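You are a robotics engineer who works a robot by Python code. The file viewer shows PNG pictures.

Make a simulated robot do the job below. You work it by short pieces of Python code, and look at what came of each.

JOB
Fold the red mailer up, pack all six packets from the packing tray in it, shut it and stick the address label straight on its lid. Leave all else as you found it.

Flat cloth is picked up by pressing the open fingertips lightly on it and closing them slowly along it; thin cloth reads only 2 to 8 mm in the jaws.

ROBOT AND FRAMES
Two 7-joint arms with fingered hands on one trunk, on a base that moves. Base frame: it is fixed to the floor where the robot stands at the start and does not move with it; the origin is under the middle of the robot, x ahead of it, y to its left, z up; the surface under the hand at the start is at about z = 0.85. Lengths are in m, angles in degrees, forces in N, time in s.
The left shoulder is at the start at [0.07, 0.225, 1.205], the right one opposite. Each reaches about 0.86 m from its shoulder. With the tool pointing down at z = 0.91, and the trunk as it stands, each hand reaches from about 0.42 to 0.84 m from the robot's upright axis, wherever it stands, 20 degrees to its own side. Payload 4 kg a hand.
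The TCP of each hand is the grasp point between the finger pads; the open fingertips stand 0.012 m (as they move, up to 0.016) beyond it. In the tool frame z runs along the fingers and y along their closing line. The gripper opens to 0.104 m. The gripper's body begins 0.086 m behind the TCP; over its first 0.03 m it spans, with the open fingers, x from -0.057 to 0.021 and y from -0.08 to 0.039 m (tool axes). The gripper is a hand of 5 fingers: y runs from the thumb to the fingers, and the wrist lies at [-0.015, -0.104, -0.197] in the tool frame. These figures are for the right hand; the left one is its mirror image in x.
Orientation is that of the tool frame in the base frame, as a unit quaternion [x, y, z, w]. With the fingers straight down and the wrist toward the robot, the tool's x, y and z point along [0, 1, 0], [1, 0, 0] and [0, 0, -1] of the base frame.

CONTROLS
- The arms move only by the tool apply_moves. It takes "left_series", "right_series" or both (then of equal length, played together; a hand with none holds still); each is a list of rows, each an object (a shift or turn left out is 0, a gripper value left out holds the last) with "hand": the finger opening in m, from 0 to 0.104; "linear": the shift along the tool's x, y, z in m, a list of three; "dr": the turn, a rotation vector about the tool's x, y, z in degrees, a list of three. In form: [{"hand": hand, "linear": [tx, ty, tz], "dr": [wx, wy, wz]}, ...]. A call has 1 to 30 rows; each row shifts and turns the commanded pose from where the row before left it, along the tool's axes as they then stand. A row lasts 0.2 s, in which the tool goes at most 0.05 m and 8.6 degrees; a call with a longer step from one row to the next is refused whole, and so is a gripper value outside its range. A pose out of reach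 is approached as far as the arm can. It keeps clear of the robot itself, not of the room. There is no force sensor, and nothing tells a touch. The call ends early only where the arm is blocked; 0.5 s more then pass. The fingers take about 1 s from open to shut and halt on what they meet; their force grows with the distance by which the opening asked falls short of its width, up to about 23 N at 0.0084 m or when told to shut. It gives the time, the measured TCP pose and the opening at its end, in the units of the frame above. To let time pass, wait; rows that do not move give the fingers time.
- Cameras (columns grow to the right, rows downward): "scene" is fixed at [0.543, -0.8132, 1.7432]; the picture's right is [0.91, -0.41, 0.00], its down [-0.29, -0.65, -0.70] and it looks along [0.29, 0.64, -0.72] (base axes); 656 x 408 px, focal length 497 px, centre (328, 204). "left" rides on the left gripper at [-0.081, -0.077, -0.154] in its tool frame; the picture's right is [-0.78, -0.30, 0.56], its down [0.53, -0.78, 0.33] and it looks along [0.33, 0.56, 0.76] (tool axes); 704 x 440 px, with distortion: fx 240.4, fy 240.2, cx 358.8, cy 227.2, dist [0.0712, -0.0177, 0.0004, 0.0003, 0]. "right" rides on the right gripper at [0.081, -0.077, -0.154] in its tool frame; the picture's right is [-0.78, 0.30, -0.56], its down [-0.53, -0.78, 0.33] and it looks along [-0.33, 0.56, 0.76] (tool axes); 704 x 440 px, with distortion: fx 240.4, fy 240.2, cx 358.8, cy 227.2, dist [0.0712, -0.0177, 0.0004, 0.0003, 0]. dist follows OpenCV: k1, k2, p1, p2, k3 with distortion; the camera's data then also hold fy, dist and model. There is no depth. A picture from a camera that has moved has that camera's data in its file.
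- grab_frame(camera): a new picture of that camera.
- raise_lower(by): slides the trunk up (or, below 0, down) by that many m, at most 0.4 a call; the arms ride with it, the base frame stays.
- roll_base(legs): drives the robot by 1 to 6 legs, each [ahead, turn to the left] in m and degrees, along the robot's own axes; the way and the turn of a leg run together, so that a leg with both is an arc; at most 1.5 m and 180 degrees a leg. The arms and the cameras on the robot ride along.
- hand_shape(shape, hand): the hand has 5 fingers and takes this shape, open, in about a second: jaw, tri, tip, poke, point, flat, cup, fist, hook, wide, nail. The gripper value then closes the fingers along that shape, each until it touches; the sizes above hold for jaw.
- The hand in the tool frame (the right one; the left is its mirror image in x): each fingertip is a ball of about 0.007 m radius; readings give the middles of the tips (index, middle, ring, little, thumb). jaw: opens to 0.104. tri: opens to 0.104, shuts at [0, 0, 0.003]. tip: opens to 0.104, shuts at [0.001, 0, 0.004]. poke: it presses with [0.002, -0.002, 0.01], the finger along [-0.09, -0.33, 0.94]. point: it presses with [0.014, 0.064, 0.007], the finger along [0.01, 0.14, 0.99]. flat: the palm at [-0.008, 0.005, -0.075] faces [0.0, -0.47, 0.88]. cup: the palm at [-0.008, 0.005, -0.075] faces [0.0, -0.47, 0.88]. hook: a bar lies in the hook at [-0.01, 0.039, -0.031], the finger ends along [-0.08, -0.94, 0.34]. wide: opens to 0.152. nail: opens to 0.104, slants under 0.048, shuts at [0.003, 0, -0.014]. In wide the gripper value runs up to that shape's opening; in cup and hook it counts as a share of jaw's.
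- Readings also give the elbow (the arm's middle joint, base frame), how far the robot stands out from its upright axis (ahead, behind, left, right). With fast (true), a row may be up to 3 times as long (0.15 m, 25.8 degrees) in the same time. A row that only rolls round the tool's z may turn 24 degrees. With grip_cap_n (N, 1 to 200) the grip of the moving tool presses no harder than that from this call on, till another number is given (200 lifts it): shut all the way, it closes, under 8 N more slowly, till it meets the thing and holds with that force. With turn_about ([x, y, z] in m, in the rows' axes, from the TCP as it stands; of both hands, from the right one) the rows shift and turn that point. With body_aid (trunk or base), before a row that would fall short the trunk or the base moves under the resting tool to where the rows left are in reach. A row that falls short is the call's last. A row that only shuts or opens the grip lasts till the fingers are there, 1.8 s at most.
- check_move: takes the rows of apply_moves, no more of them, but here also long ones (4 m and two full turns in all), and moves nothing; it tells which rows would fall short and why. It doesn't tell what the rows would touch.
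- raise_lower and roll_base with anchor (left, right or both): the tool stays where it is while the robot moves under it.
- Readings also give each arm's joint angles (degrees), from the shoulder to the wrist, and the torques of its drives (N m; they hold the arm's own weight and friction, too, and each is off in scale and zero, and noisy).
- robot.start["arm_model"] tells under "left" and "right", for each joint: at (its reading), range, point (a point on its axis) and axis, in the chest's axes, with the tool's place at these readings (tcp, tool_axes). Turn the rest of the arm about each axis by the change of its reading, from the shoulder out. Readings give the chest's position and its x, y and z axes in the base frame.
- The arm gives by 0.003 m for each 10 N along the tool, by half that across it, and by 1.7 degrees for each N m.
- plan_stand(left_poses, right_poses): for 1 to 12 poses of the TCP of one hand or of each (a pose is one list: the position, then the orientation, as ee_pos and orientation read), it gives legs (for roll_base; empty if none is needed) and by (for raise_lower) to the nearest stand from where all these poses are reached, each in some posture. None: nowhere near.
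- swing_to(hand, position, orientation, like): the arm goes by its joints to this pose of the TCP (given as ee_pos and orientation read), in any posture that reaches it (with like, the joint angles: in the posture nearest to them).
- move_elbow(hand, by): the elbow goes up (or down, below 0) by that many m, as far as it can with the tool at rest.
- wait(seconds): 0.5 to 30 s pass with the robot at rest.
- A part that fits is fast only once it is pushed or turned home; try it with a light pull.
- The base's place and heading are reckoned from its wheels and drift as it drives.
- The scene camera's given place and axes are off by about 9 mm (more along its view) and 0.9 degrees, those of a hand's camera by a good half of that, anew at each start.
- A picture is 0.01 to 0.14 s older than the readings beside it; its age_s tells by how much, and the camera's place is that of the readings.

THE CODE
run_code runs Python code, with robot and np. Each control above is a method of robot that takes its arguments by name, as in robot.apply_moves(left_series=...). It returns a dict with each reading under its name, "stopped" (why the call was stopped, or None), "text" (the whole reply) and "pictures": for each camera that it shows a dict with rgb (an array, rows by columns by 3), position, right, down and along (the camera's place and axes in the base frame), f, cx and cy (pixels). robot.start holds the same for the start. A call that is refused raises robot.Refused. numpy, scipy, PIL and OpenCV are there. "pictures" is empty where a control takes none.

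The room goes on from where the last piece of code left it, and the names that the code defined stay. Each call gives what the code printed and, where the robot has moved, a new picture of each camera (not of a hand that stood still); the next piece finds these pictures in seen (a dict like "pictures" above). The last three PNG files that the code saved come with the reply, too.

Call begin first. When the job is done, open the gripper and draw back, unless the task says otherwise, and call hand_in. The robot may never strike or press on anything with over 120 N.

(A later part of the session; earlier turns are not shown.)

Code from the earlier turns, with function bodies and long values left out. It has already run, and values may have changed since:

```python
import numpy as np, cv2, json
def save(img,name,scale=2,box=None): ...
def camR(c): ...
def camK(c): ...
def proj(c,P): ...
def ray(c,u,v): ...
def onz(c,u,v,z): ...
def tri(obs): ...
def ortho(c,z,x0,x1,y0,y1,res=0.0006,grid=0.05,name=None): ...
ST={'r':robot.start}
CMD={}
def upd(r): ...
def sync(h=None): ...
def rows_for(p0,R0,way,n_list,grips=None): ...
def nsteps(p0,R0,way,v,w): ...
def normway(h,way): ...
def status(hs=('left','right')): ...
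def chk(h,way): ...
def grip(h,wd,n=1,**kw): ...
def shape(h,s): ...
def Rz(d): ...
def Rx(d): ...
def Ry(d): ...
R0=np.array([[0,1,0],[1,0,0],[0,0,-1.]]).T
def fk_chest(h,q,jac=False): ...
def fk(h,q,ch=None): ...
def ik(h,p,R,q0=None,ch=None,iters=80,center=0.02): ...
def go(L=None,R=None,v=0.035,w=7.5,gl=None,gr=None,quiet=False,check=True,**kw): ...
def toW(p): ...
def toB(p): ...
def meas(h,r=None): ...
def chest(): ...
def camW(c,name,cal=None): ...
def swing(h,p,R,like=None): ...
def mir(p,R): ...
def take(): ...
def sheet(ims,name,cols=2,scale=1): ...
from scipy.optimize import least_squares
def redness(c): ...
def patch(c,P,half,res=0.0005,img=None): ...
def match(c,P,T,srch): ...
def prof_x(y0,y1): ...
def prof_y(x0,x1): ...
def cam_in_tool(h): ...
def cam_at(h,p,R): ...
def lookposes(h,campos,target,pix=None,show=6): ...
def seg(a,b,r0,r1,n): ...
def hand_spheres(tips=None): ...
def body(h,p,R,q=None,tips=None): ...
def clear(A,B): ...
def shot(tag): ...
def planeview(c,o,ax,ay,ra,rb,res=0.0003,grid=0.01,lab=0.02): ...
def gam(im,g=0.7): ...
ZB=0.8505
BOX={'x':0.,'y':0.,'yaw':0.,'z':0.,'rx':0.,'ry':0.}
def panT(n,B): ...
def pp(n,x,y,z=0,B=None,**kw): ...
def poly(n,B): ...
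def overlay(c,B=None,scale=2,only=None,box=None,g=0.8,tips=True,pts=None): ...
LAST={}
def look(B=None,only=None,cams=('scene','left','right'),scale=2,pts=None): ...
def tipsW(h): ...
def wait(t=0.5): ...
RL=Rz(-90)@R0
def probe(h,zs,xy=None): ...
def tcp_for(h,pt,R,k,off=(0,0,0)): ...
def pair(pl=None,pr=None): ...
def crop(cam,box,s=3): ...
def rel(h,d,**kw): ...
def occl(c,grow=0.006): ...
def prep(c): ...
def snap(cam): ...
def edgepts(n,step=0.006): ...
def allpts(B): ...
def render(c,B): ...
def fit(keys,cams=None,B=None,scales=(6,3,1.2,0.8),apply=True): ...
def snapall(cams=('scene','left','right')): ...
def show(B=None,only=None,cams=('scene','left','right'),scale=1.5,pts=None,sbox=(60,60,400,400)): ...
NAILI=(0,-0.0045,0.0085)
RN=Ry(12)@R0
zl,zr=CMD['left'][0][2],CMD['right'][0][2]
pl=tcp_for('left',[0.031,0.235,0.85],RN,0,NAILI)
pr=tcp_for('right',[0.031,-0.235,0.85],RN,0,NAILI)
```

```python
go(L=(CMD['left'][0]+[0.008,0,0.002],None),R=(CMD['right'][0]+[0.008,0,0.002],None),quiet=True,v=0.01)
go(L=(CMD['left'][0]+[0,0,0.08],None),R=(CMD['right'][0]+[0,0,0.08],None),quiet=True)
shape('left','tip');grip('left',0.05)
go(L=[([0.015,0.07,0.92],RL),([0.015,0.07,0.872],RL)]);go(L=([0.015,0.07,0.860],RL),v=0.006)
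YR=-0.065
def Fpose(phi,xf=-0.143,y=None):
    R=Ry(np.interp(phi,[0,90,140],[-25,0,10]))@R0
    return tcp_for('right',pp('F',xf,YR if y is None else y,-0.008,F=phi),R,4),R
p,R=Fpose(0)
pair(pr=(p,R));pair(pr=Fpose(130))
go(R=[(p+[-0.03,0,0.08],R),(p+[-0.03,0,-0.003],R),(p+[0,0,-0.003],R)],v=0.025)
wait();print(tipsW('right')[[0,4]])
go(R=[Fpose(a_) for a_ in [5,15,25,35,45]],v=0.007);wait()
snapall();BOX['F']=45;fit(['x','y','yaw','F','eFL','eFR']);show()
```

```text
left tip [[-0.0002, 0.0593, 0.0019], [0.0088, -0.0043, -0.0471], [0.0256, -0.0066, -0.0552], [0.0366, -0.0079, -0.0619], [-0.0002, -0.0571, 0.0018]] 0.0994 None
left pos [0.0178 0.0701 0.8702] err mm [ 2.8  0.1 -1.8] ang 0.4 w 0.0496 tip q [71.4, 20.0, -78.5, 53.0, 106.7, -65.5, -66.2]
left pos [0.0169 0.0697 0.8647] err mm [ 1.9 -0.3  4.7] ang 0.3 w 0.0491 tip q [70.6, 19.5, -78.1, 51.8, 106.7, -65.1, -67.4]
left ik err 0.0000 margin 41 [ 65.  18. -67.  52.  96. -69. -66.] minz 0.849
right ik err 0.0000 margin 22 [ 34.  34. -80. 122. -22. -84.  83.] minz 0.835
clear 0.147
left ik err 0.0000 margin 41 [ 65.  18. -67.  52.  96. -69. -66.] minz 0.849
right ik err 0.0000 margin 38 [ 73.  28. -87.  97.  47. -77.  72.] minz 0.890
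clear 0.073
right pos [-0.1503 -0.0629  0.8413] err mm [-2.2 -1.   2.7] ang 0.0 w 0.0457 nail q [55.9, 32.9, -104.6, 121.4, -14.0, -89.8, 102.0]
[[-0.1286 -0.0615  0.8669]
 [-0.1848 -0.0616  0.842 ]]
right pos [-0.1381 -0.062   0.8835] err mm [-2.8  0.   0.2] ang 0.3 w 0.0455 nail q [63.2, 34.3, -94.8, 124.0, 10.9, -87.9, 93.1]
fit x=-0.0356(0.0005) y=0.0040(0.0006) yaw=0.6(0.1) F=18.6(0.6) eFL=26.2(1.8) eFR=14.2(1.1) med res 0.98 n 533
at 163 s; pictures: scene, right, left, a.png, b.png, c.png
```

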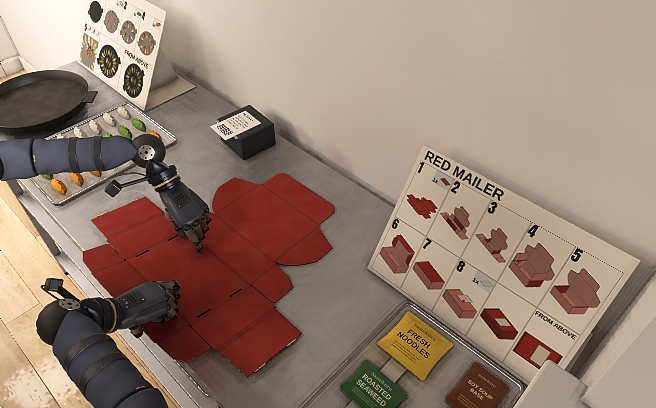

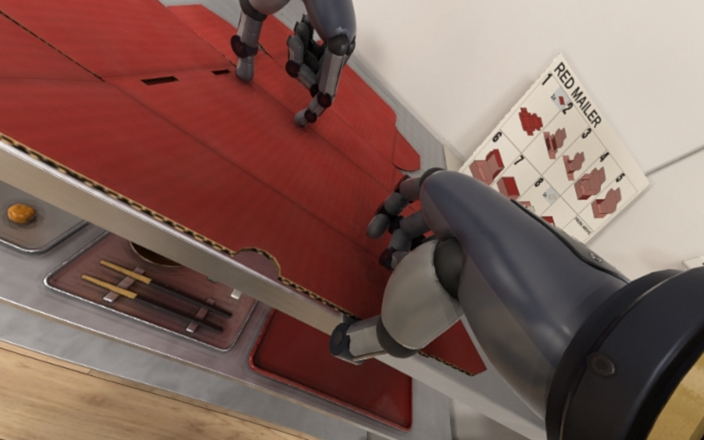

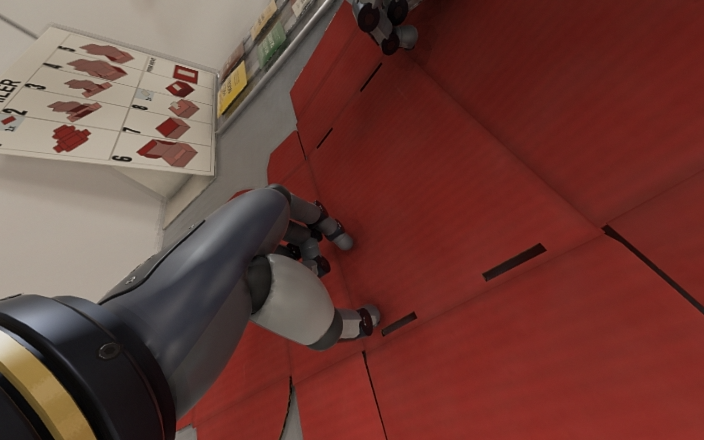

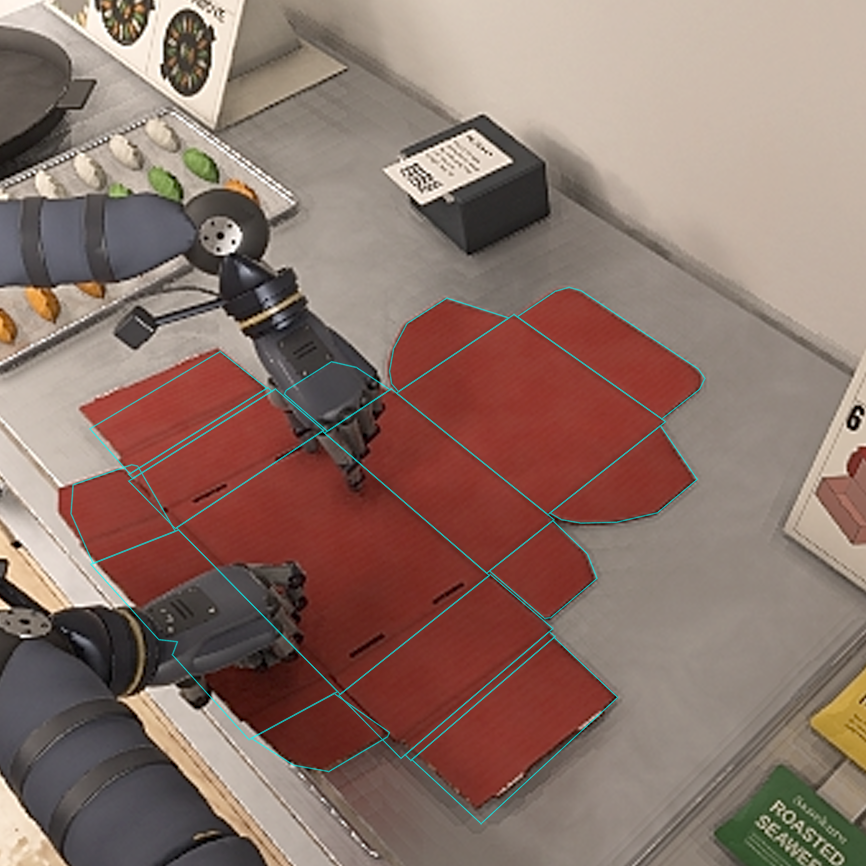

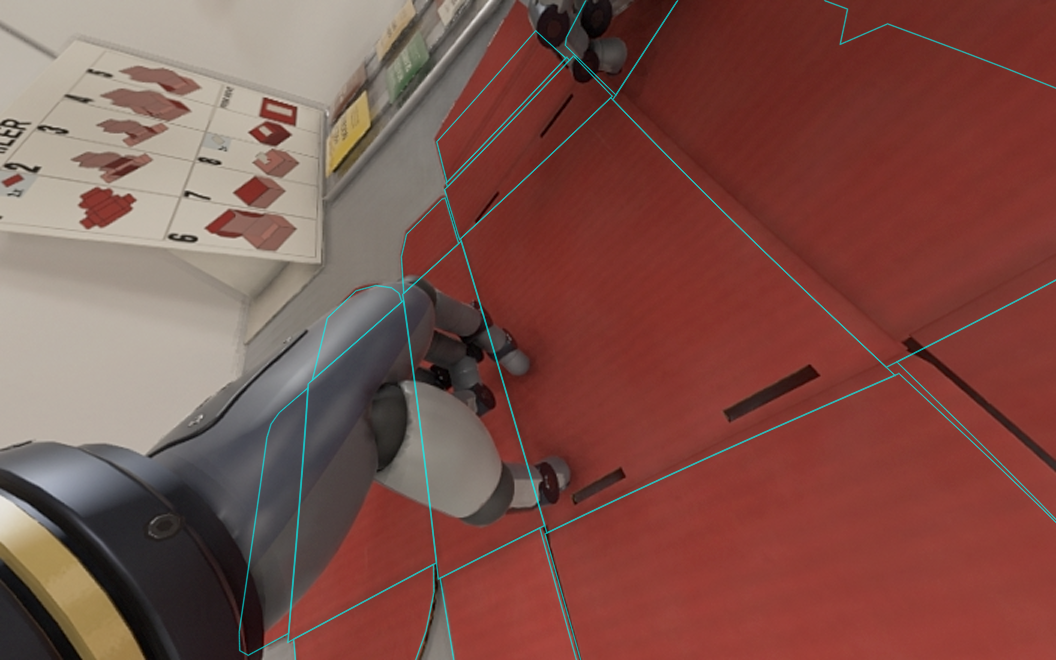

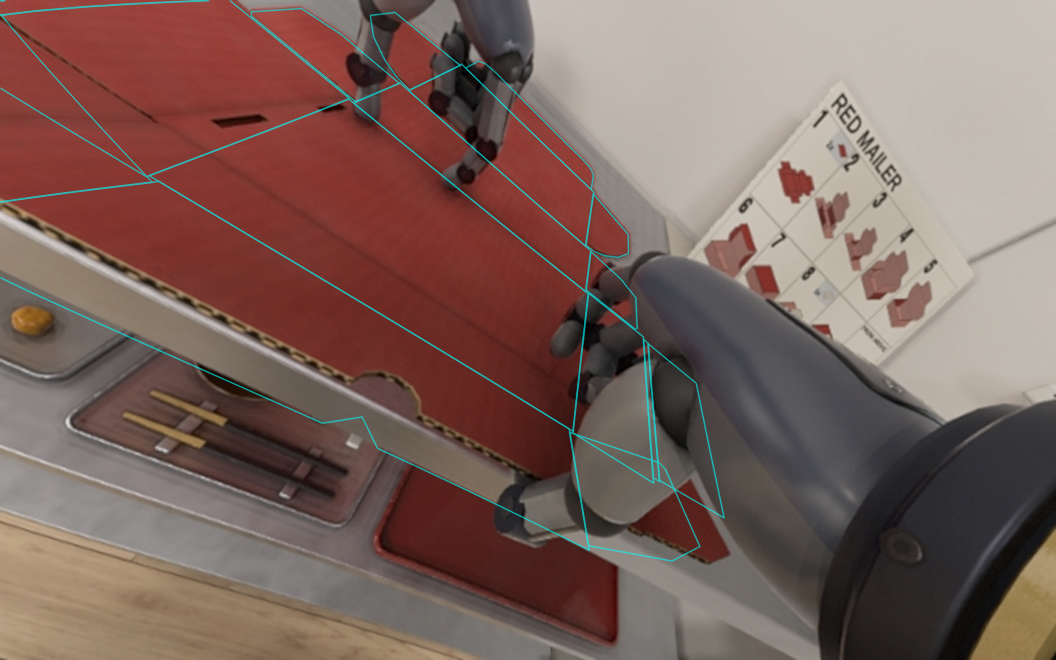

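```python
BOX.update(x=-0.039,yaw=0,ry=9,z=0.012,B=9,F=15,eFL=0,eFR=0)
fit(['x','y','yaw','ry','z','B','F','SL','SR']);show(cams=('scene','right'));status();print(ST['r']['left_joint torques'],ST['r']['right_joint torques'])
```

```text
fit x=-0.0374(0.0003) y=0.0021(0.0004) yaw=0.8(0.1) ry=9.2(0.4) z=0.0141(0.0008) B=9.1(0.4) F=13.7(1.1) SL=2.0(0.5) SR=0.4(0.4) med res 0.49 n 524
left pos [0.017  0.0684 0.8686] err mm [ 2.  -1.6  8.6] ang 0.4 w 0.0499 tip q [70.6, 19.4, -78.1, 51.7, 106.3, -64.8, -67.4]
right pos [-0.1381 -0.062   0.8837] err mm [-2.7 -0.   0.4] ang 0.3 w 0.0458 nail q [63.3, 34.3, -94.8, 124.0, 10.9, -87.8, 93.1]
[7.0, 0.08, -0.29, 0.31, -0.37, -0.81, -0.11] [14.82, -0.3, 7.56, 1.05, -1.74, 0.04, 0.05]
at 163 s; pictures: a.png, b.png
```

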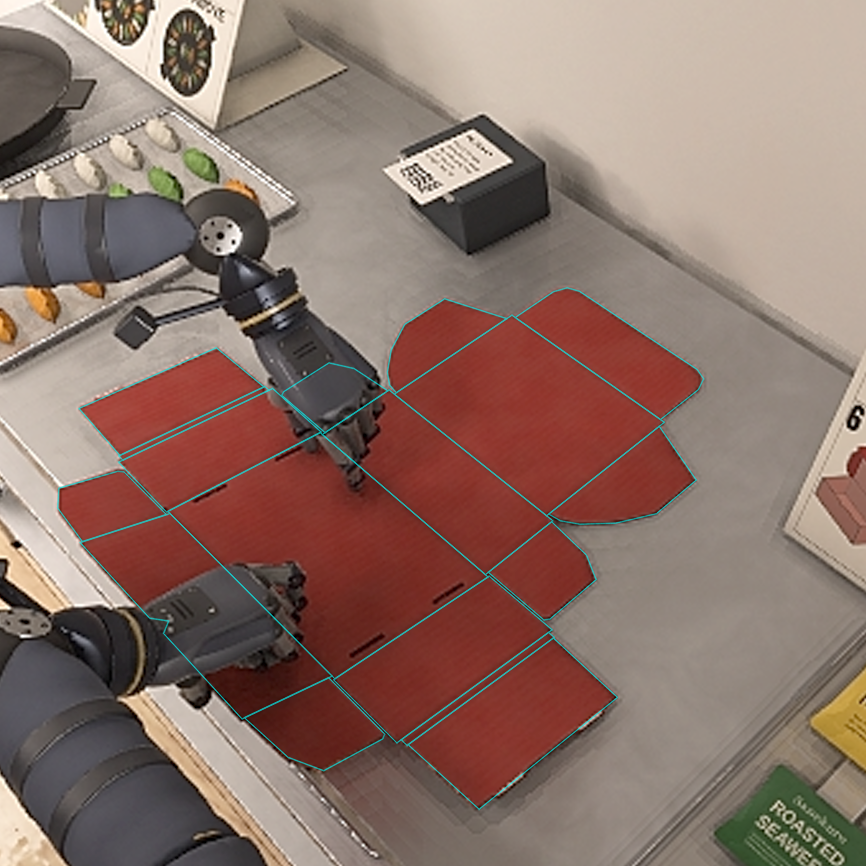

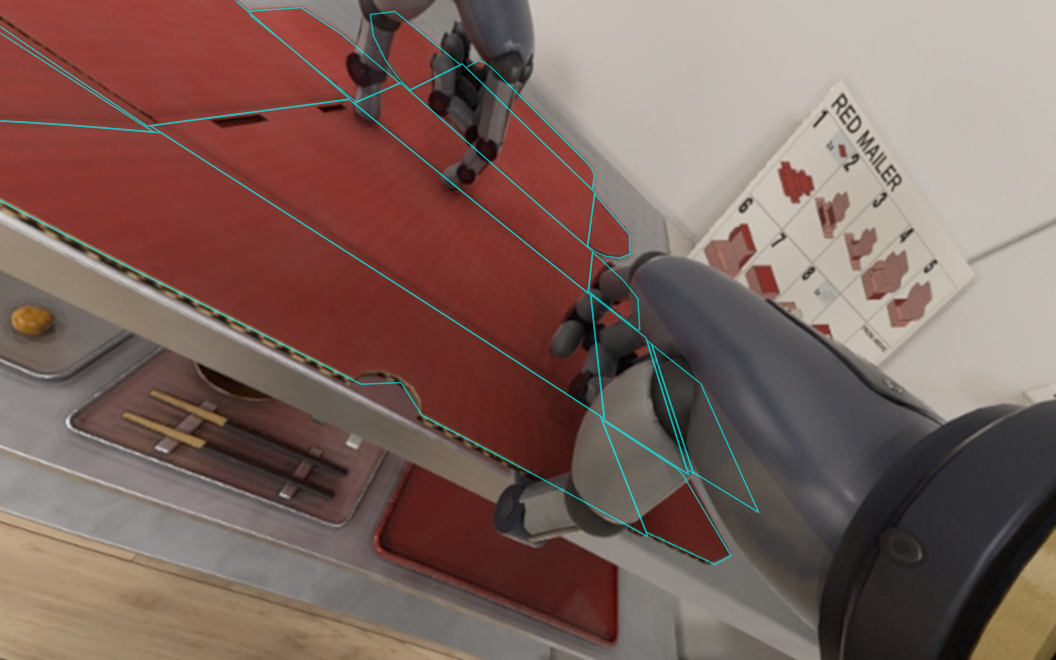

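```python
BOX.update(ry=0,z=0,B=0,F=0,SL=0,SR=0,x=-0.039)
go(R=[Fpose(a_) for a_ in [30,15,3]],v=0.008,quiet=True)
rel('left',[0,0,0.015],quiet=True);go(L=([-0.03,0.07,0.875],RL),quiet=True);go(L=([-0.03,0.07,0.859],RL),v=0.006)
pair(pr=Fpose(120))
go(R=[Fpose(a_) for a_ in [15,30,45,60]],v=0.007);wait()
snapall();BOX['F']=60;fit(['x','y','yaw','F','ry','z']);status();print(ST['r']['left_joint torques'],ST['r']['right_joint torques'])
go(R=[Fpose(a_) for a_ in [75,90]],v=0.007);wait()
snapall();BOX['F']=90;fit(['x','y','yaw','F']);show(cams=('scene','right'));status();print(ST['r']['left_joint torques'],ST['r']['right_joint torques'])
```

```text
left pos [-0.0294  0.0708  0.8654] err mm [0.6 0.8 6.4] ang 0.4 w 0.0501 tip q [68.3, 27.6, -78.5, 69.7, 102.7, -61.2, -57.7]
left ik err 0.0000 margin 49 [ 63.  26. -69.  70.  95. -66. -57.] minz 0.848
right ik err 0.0000 margin 37 [ 72.  30. -86. 101.  44. -78.  74.] minz 0.897
clear 0.077
right pos [-0.1233 -0.0655  0.8934] err mm [-1.2  0.3  0.3] ang 0.4 w 0.0448 nail q [65.7, 35.0, -90.7, 122.1, 19.8, -86.0, 88.9]
fit x=-0.0350(0.0004) y=0.0010(0.0003) yaw=2.0(0.1) F=54.1(0.5) ry=-0.3(0.1) z=0.0010(0.0003) med res 0.66 n 532
left pos [-0.0277  0.0706  0.8654] err mm [2.3 0.6 6.4] ang 0.4 w 0.0497 tip q [68.2, 27.5, -78.6, 69.6, 102.5, -60.9, -57.4]
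right pos [-0.1231 -0.0654  0.8934] err mm [-1.1  0.4  0.3] ang 0.4 w 0.0448 nail q [65.7, 35.0, -90.7, 122.1, 19.7, -86.0, 88.9]
[8.56, 1.25, 0.51, 0.31, -0.78, -0.67, -0.18] [15.39, -0.87, 7.73, 0.7, -1.44, -0.03, 0.03]
right pos [-0.0889 -0.0702  0.903 ] err mm [-1.3 -1.7  0.6] ang 0.4 w 0.0457 nail q [69.1, 33.6, -85.6, 112.4, 34.8, -81.8, 79.8]
fit x=-0.0266(0.0002) y=0.0013(0.0004) yaw=6.2(0.1) F=79.1(0.2) med res 0.64 n 538
left pos [-0.0271  0.0711  0.865 ] err mm [2.9 1.1 6. ] ang 0.7 w 0.0487 tip q [68.1, 27.6, -78.4, 69.5, 102.7, -60.9, -58.0]
right pos [-0.0893 -0.0682  0.9037] err mm [-1.8  0.3  1.3] ang 0.5 w 0.0452 nail q [69.2, 33.6, -85.6, 112.4, 34.8, -81.8, 79.8]
[7.68, 0.89, 0.49, 0.68, -0.16, -0.85, -0.01] [16.95, -1.22, 7.99, 0.53, -1.32, 0.41, 0.03]
at 173 s; pictures: scene, right, left, a.png, b.png
```

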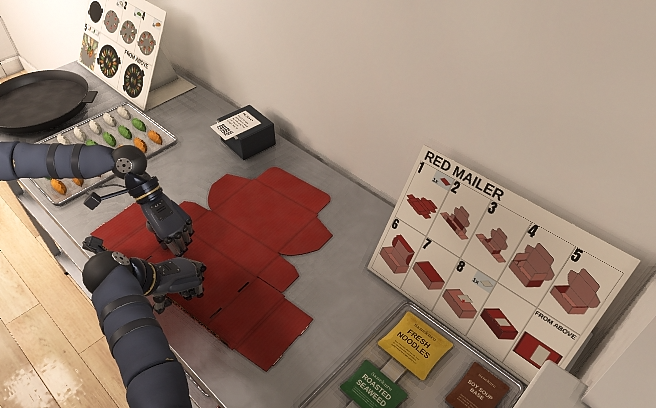

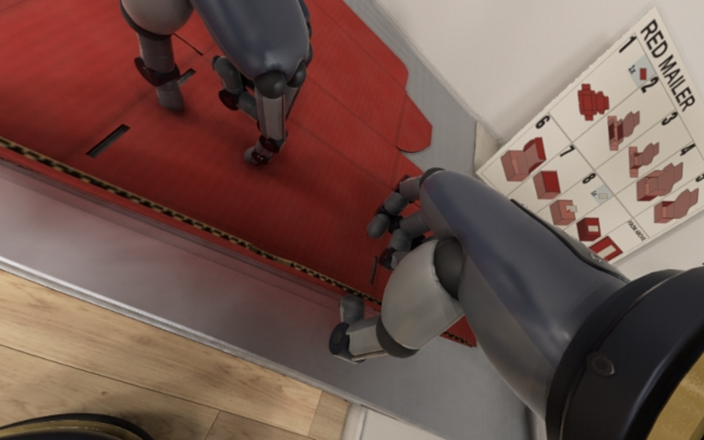

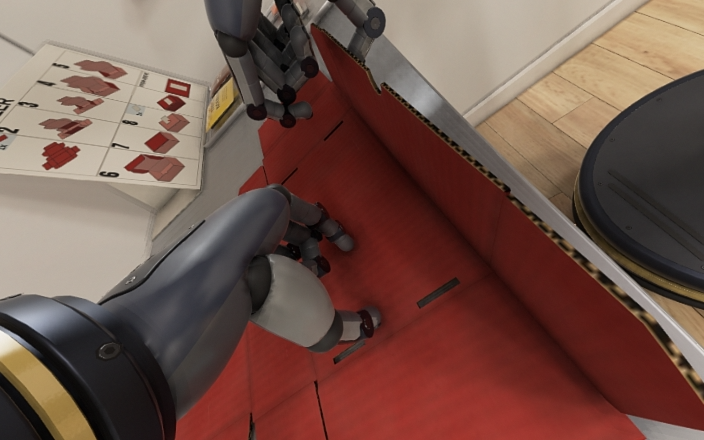

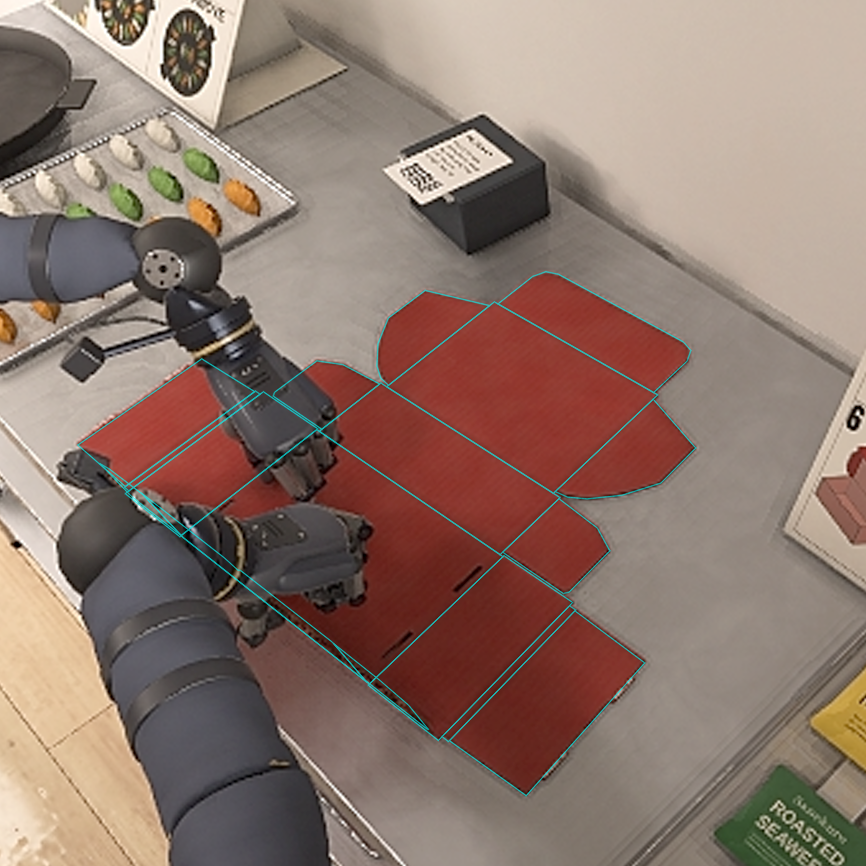

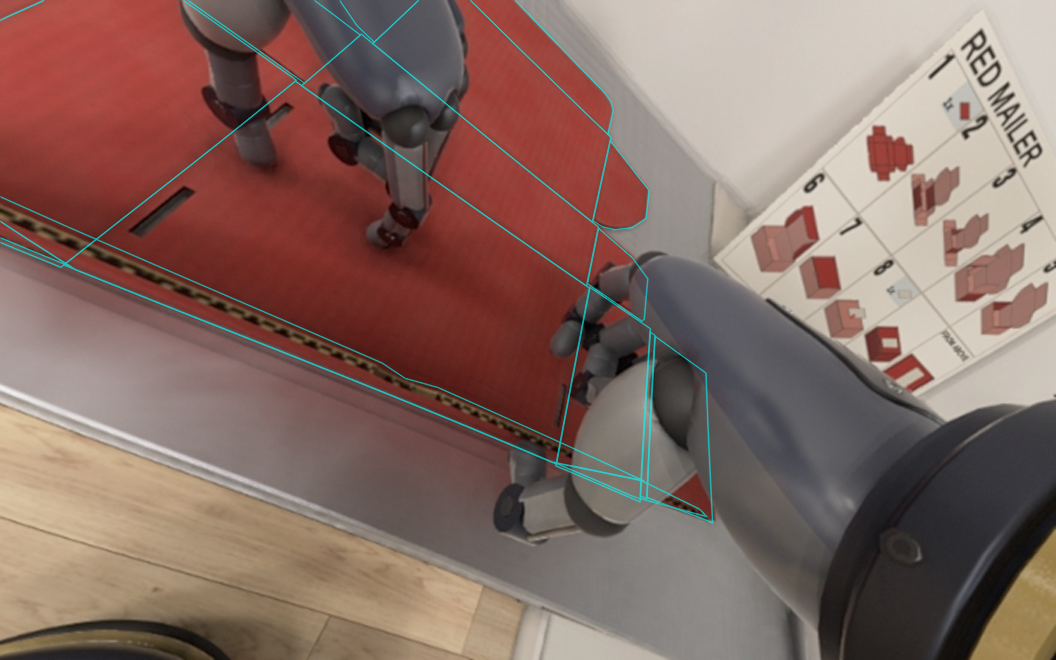

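```python
go(R=[Fpose(a_) for a_ in [70,55,40,25]],v=0.01,quiet=True);wait(1)
snapall();BOX['F']=50;fit(['x','y','yaw','F'],scales=(20,8,3,1));show(cams=('scene','right'))
wait(3);snapall();fit(['x','y','yaw','F'])
```

```text
fit x=-0.0314(0.0005) y=-0.0003(0.0004) yaw=7.0(0.1) F=57.9(0.6) med res 1.62 n 560
fit x=-0.0316(0.0005) y=-0.0001(0.0004) yaw=7.0(0.2) F=56.7(0.7) med res 1.64 n 562
at 180 s; pictures: scene, right, a.png, b.png
```

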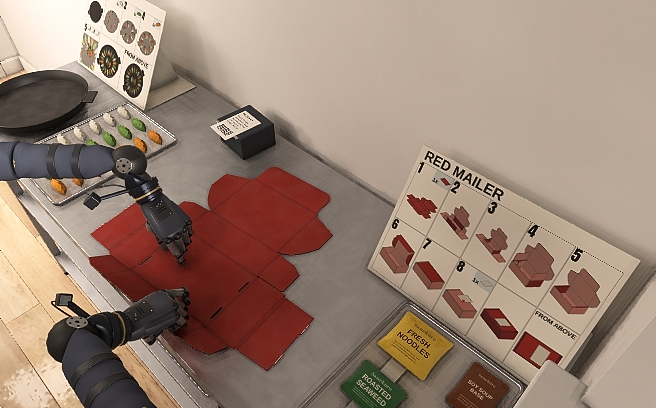

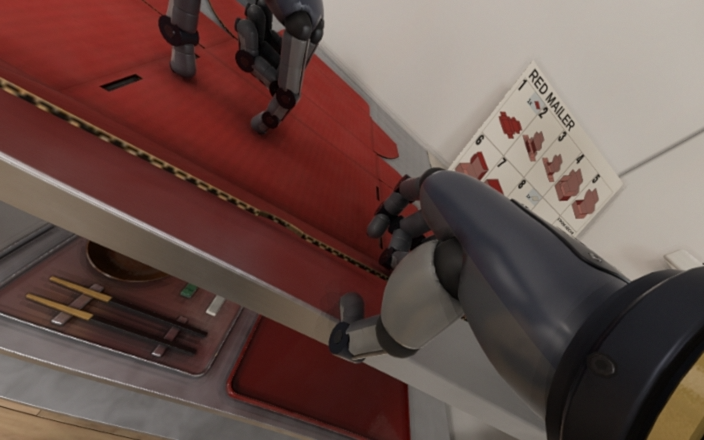

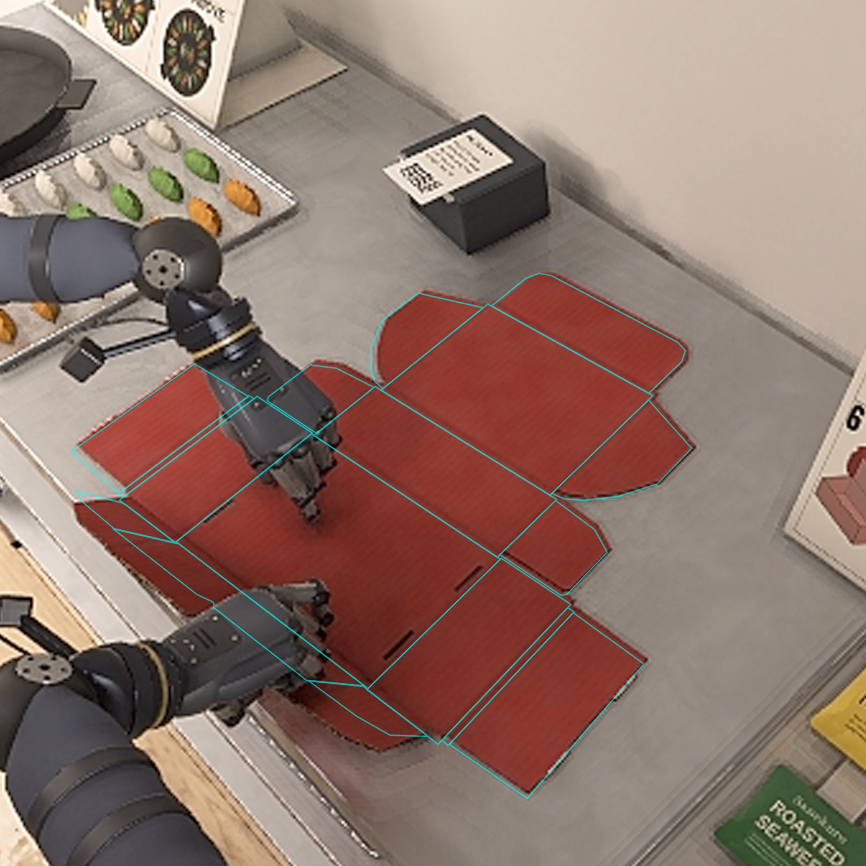

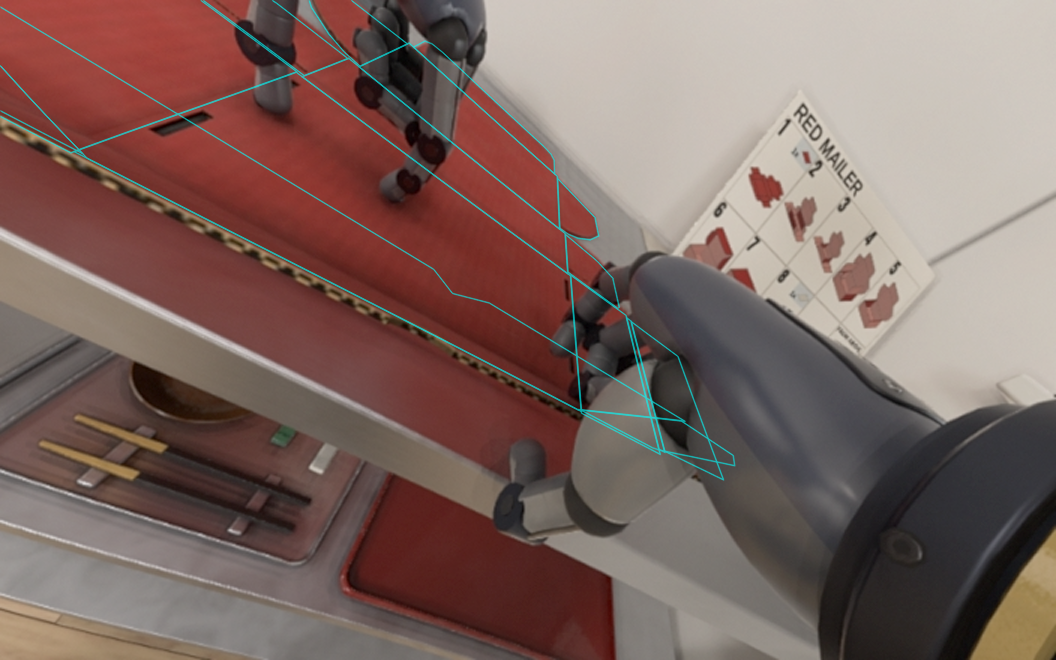

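```python
def solve(keys,cons,apply=True,B=None):
    B=dict(B or BOX);sc=np.array([0.001 if k in('x','y','z') else 0.5 for k in keys]);xi=np.array([B[k] for k in keys])/sc
    def f(x):
        b=dict(B,**dict(zip(keys,x*sc)));o=[]
        for cam,n,g_,uv in cons:
            c=LAST[cam] if isinstance(cam,str) else cam;d=ray(c,*uv)
            if np.ndim(g_)==1:
                o+=list(proj(c,pp(n,*g_,B=b))-uv)
            else:
                A=pp(n,*g_[0],B=b)-c['position'];C=pp(n,*g_[1],B=b)-c['position'];nn=np.cross(A,C);o.append(c['f']*(d@nn)/np.linalg.norm(nn))
        return np.r_[o,(x-xi)*0.003]
    s=least_squares(f,xi,loss='soft_l1',f_scale=2)
    B.update(dict(zip(keys,(s.x*sc).tolist())));print('solve',{k:round(B[k],4) for k in keys},np.round(s.fun[:-len(keys)],1))
    if apply: BOX.update(B)
    return B
BOX.update(x=-0.0266,y=0.0013,yaw=6.2,F=45)
FE=((-.155,-.1),(-.155,.1))
solve(['F'],[('right','F',FE,(5,86)),('right','F',FE,(150,160)),('right','F',FE,(350,259))])
fit(['x','y','yaw','F'],cams=['scene','left'],scales=(3,1));show(cams=('scene','right'))
```

```text
solve {'F': 40.3918} [-0.6 -0.7  1.7]
fit x=-0.0247(0.0003) y=0.0015(0.0002) yaw=6.4(0.1) F=38.7(0.5) med res 0.68 n 416
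at 180 s; pictures: a.png, b.png
```

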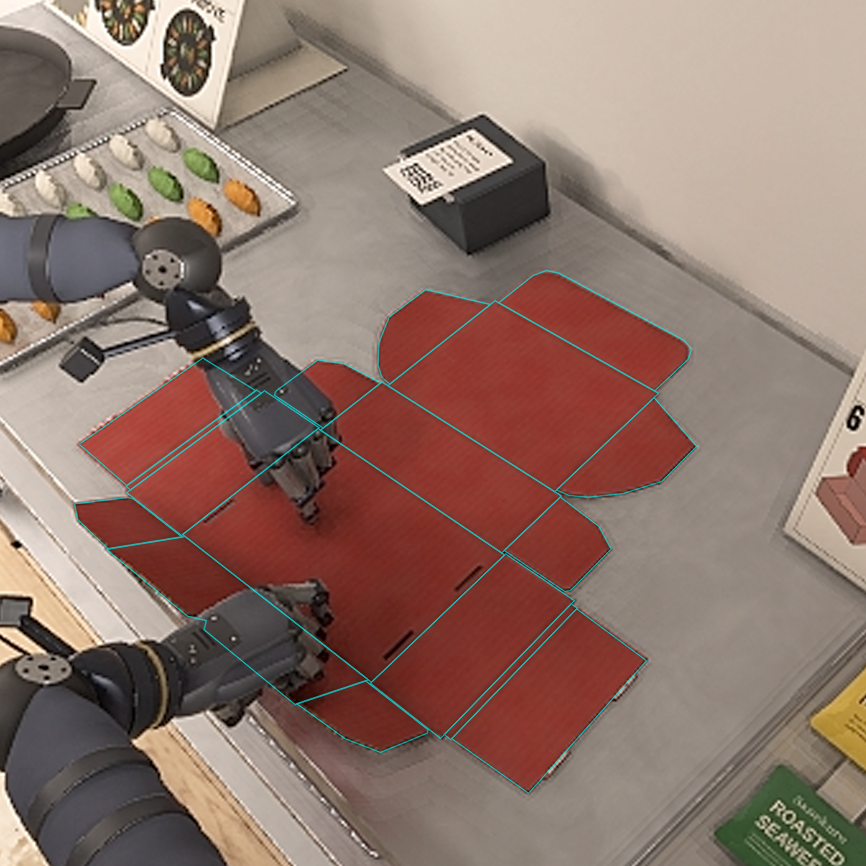

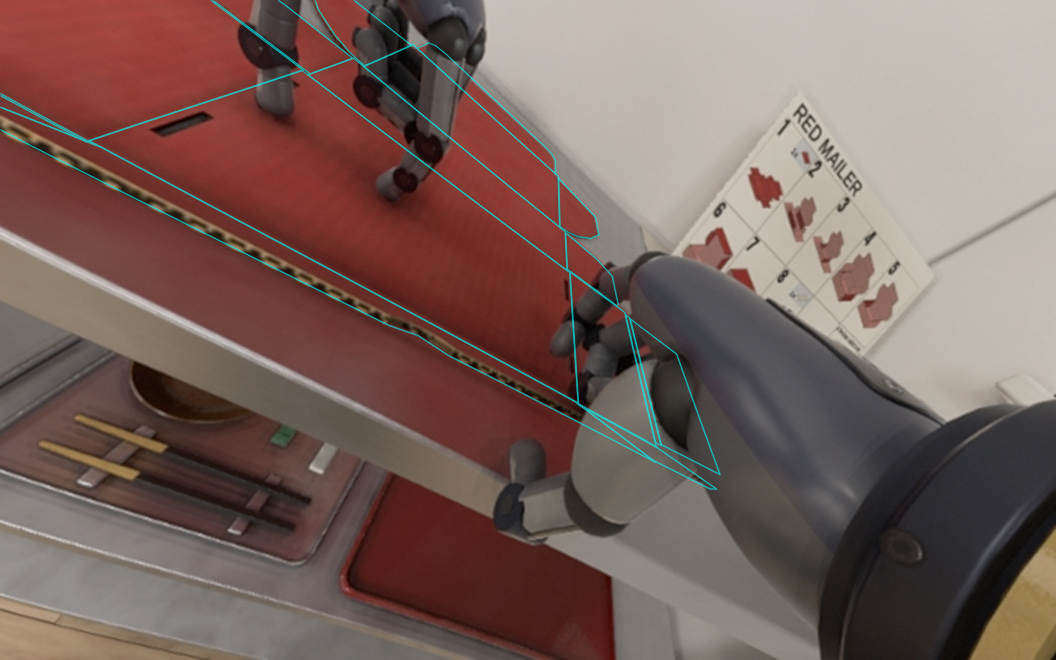

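```python
def BR(): return Rz(BOX['yaw'])
def bp(x,y,z): return BR()@np.array([x,y,0])+np.array([BOX['x'],BOX['y'],z])
rel('left',[0,0,0.02],quiet=True);grip('left',0.09)
go(L=(bp(0.012,0.047,0.875),BR()@RL),quiet=True);go(L=(bp(0.012,0.047,0.856),None),v=0.006)
YR=-0.05
def Fpose(phi,xf=-0.143,y=None):
    R=BR()@Ry(np.interp(phi,[0,90,140],[-25,-5,0]))@R0
    return tcp_for('right',pp('F',xf,YR if y is None else y,-0.009,F=phi),R,4),R
for a_ in (90,135): pair(pr=Fpose(a_))
go(R=[Fpose(a_) for a_ in [25,45,60,75,90,105]],v=0.008);wait()
snapall();BOX['F']=105;fit(['x','y','yaw','F'],cams=['scene','left']);status();print(ST['r']['left_joint torques'],ST['r']['right_joint torques'])
```

```text
left pos [-0.0157  0.0493  0.8626] err mm [ 2.3 -0.2  6.6] ang 0.5 w 0.0906 tip q [68.7, 24.9, -79.6, 68.0, 99.8, -57.1, -50.5]
left ik err 0.0000 margin 47 [ 63.  24. -70.  68.  91. -62. -49.] minz 0.844
right ik err 0.0000 margin 33 [ 67.  33. -84. 111.  30. -77.  74.] minz 0.909
clear 0.046
left ik err 0.0000 margin 47 [ 63.  24. -70.  68.  91. -62. -49.] minz 0.844
right ik err 0.0000 margin 44 [ 69.  28. -84.  97.  37. -71.  67.] minz 0.897
clear 0.035
right pos [-0.0577 -0.0527  0.9052] err mm [-2.   0.2  0.4] ang 0.4 w 0.0442 nail q [72.3, 31.9, -88.5, 107.2, 34.3, -73.4, 75.0]
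fit x=-0.0227(0.0002) y=-0.0003(0.0004) yaw=7.7(0.1) F=100.5(0.9) med res 0.59 n 392
left pos [-0.0147  0.048   0.8643] err mm [ 3.2 -1.5  8.3] ang 0.5 w 0.0915 tip q [69.1, 24.7, -79.7, 68.0, 99.6, -57.2, -50.1]
right pos [-0.0576 -0.0526  0.9055] err mm [-1.9  0.3  0.7] ang 0.4 w 0.0448 nail q [72.3, 31.9, -88.5, 107.2, 34.2, -73.4, 75.0]
[7.55, 0.78, 0.28, 0.03, -0.65, -0.3, -0.1] [17.11, -0.85, 7.91, -0.08, -1.29, 0.33, -0.04]
at 188 s; pictures: scene, right, left
```

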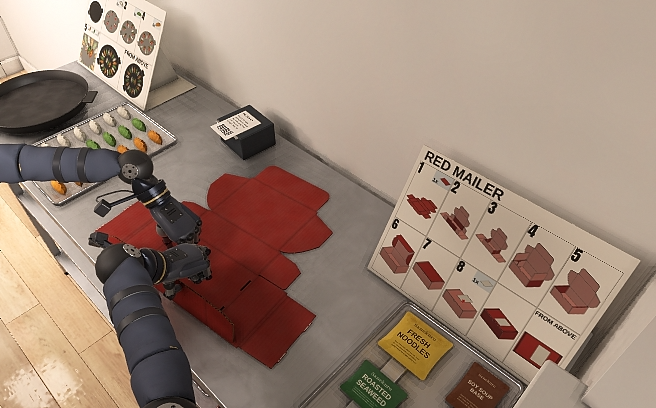

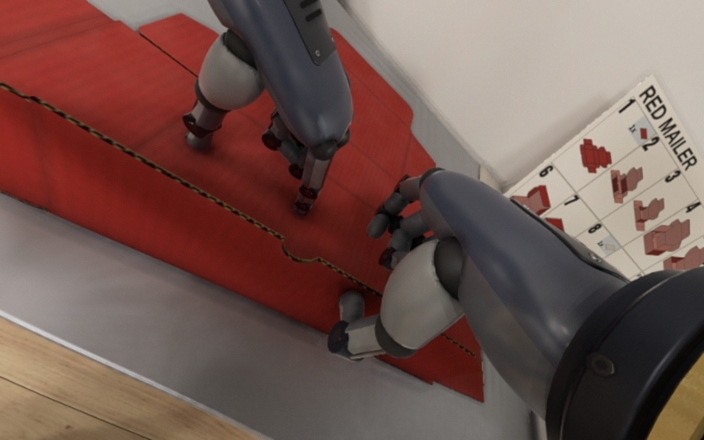

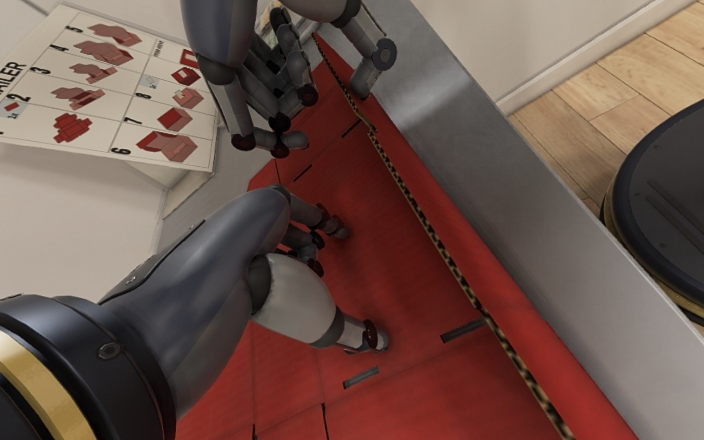

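```python
go(R=[Fpose(a_,-0.141) for a_ in [115,125,134]],v=0.006);wait()
snapall();BOX['F']=131;fit(['x','y','yaw','F'],cams=['scene','left']);print(ST['r']['left_joint torques'],ST['r']['right_joint torques'])
show(cams=('right',));import shutil;shutil.copy('a.png','c.png')
go(R=[Fpose(a_) for a_ in [120,105,90,75,62]],v=0.01,quiet=True);wait(1)
snapall();BOX['F']=85;fit(['x','y','yaw','F'],cams=['scene','left'],scales=(15,6,3,1));show(cams=('left','right'))
```

```text
right pos [-0.0267 -0.0509  0.8927] err mm [-3.1  1.2  3.2] ang 0.3 w 0.0461 nail q [73.7, 28.8, -89.0, 97.2, 40.1, -68.3, 68.9]
fit x=-0.0208(0.0002) y=-0.0005(0.0004) yaw=8.1(0.1) F=171.4(23.0) med res 0.61 n 395
[7.2, 1.38, -0.12, 0.06, -0.58, -0.64, -0.15] [16.75, 0.2, 7.28, -1.14, -1.29, 0.31, -0.07]
fit x=-0.0223(0.0003) y=-0.0007(0.0004) yaw=8.1(0.1) F=79.2(0.3) med res 0.54 n 413
at 194 s; pictures: scene, right, left, c.png, a.png, b.png
```

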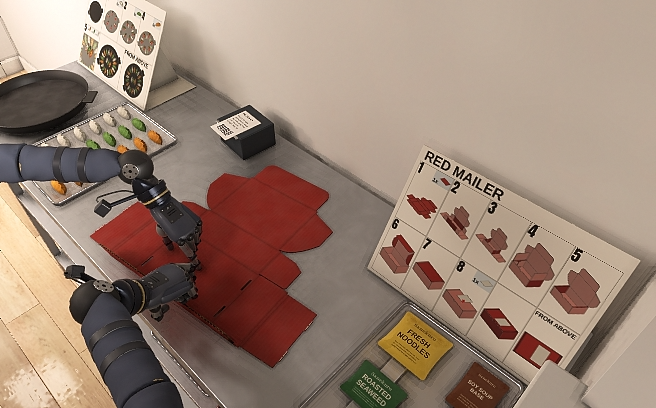

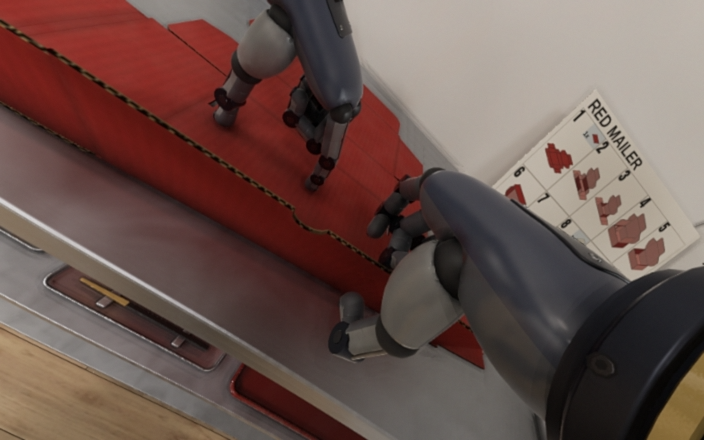

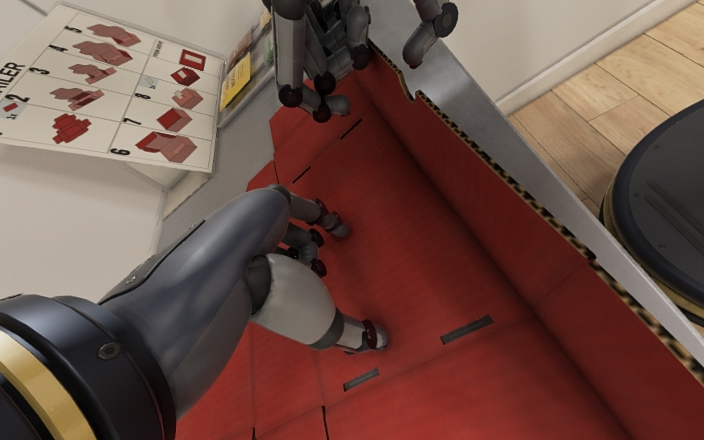

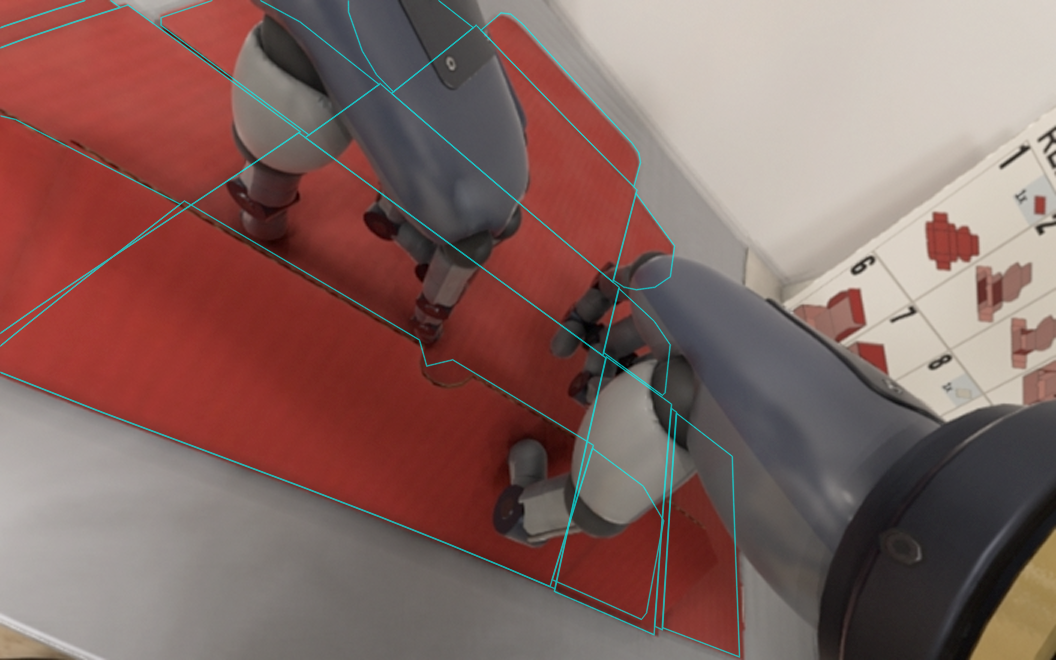

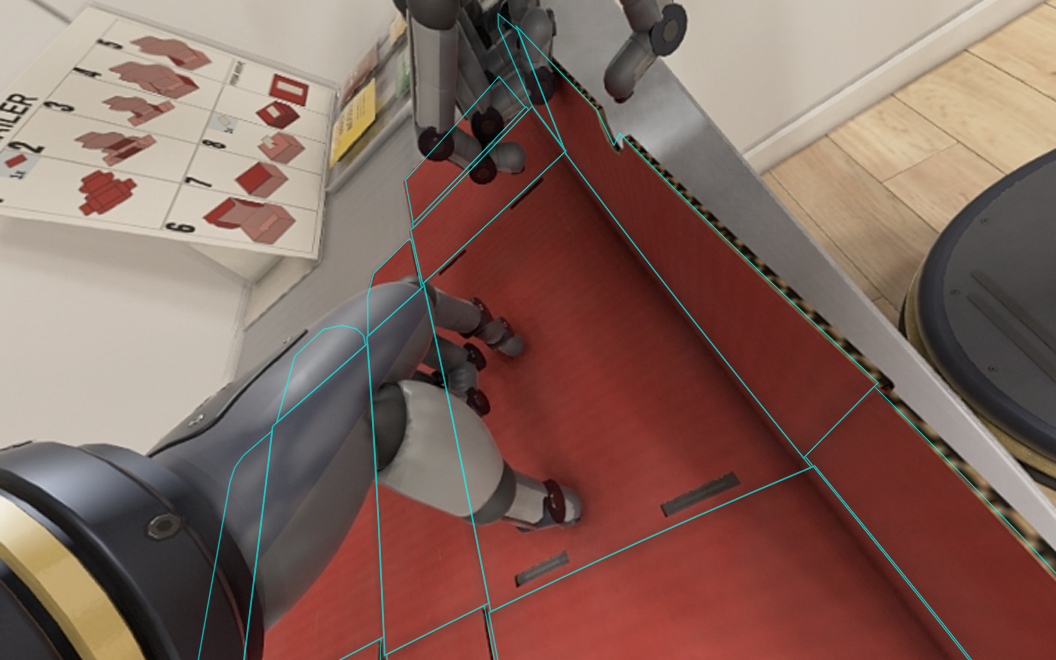

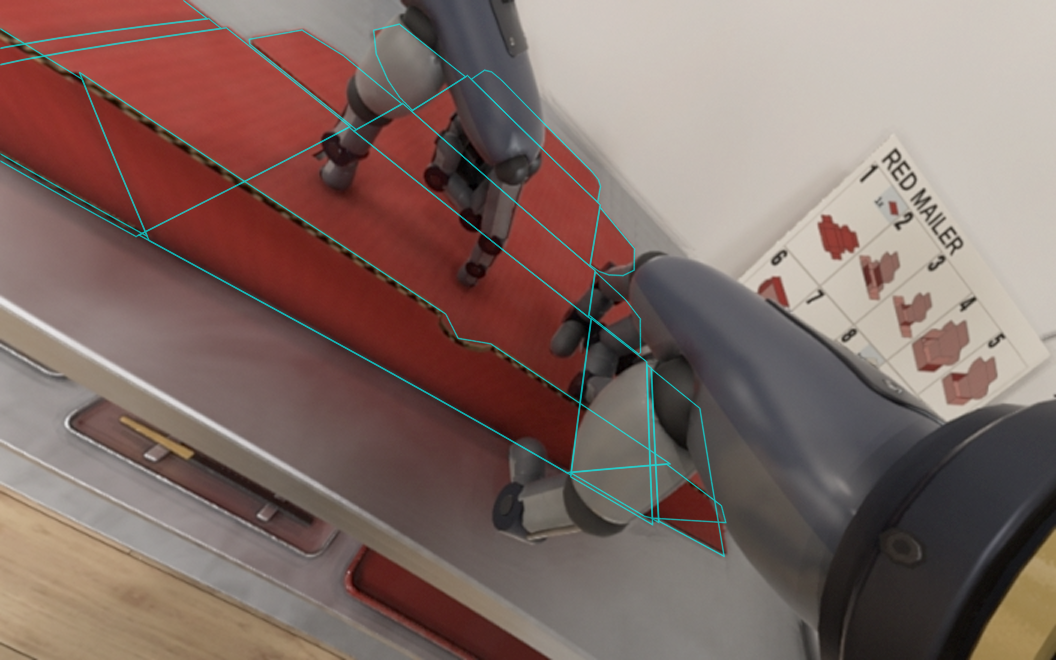

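```python
pair(pr=Fpose(146,-0.140))
go(R=[Fpose(a_,-0.141) for a_ in [75,90,105,120,130,138,146]],v=0.008);wait(4)
snapall();BOX['F']=140;fit(['x','y','yaw'],cams=['scene','left'])
t=tipsW('right')[4];print('thumb in box',BR().T@(t-bp(0,0,ZB)))
show(cams=('left',));shutil.copy('a.png','c.png')
go(R=[Fpose(a_) for a_ in [130,115,100,85,70]],v=0.01,quiet=True);wait(1)
snapall();BOX['F']=88;fit(['x','y','yaw','F'],cams=['scene','left'],scales=(15,6,3,1));show(cams=('right',))
```

```text
left ik err 0.0000 margin 47 [ 63.  24. -70.  68.  92. -62. -49.] minz 0.844
right ik err 0.0000 margin 47 [ 68.  27. -83.  93.  38. -68.  63.] minz 0.886
clear 0.042
right pos [-0.0149 -0.0521  0.8854] err mm [-1.1 -0.4  5.4] ang 0.2 w 0.0451 nail q [73.0, 27.6, -88.8, 93.5, 41.0, -66.5, 66.2]
fit x=-0.0171(0.0002) y=0.0018(0.0004) yaw=10.1(0.1) med res 0.54 n 394
thumb in box [-0.0372 -0.0515  0.049 ]
fit x=-0.0164(0.0002) y=0.0019(0.0004) yaw=10.0(0.1) F=271.6(0.2) med res 0.64 n 540
at 206 s; pictures: scene, right, c.png, a.png
```

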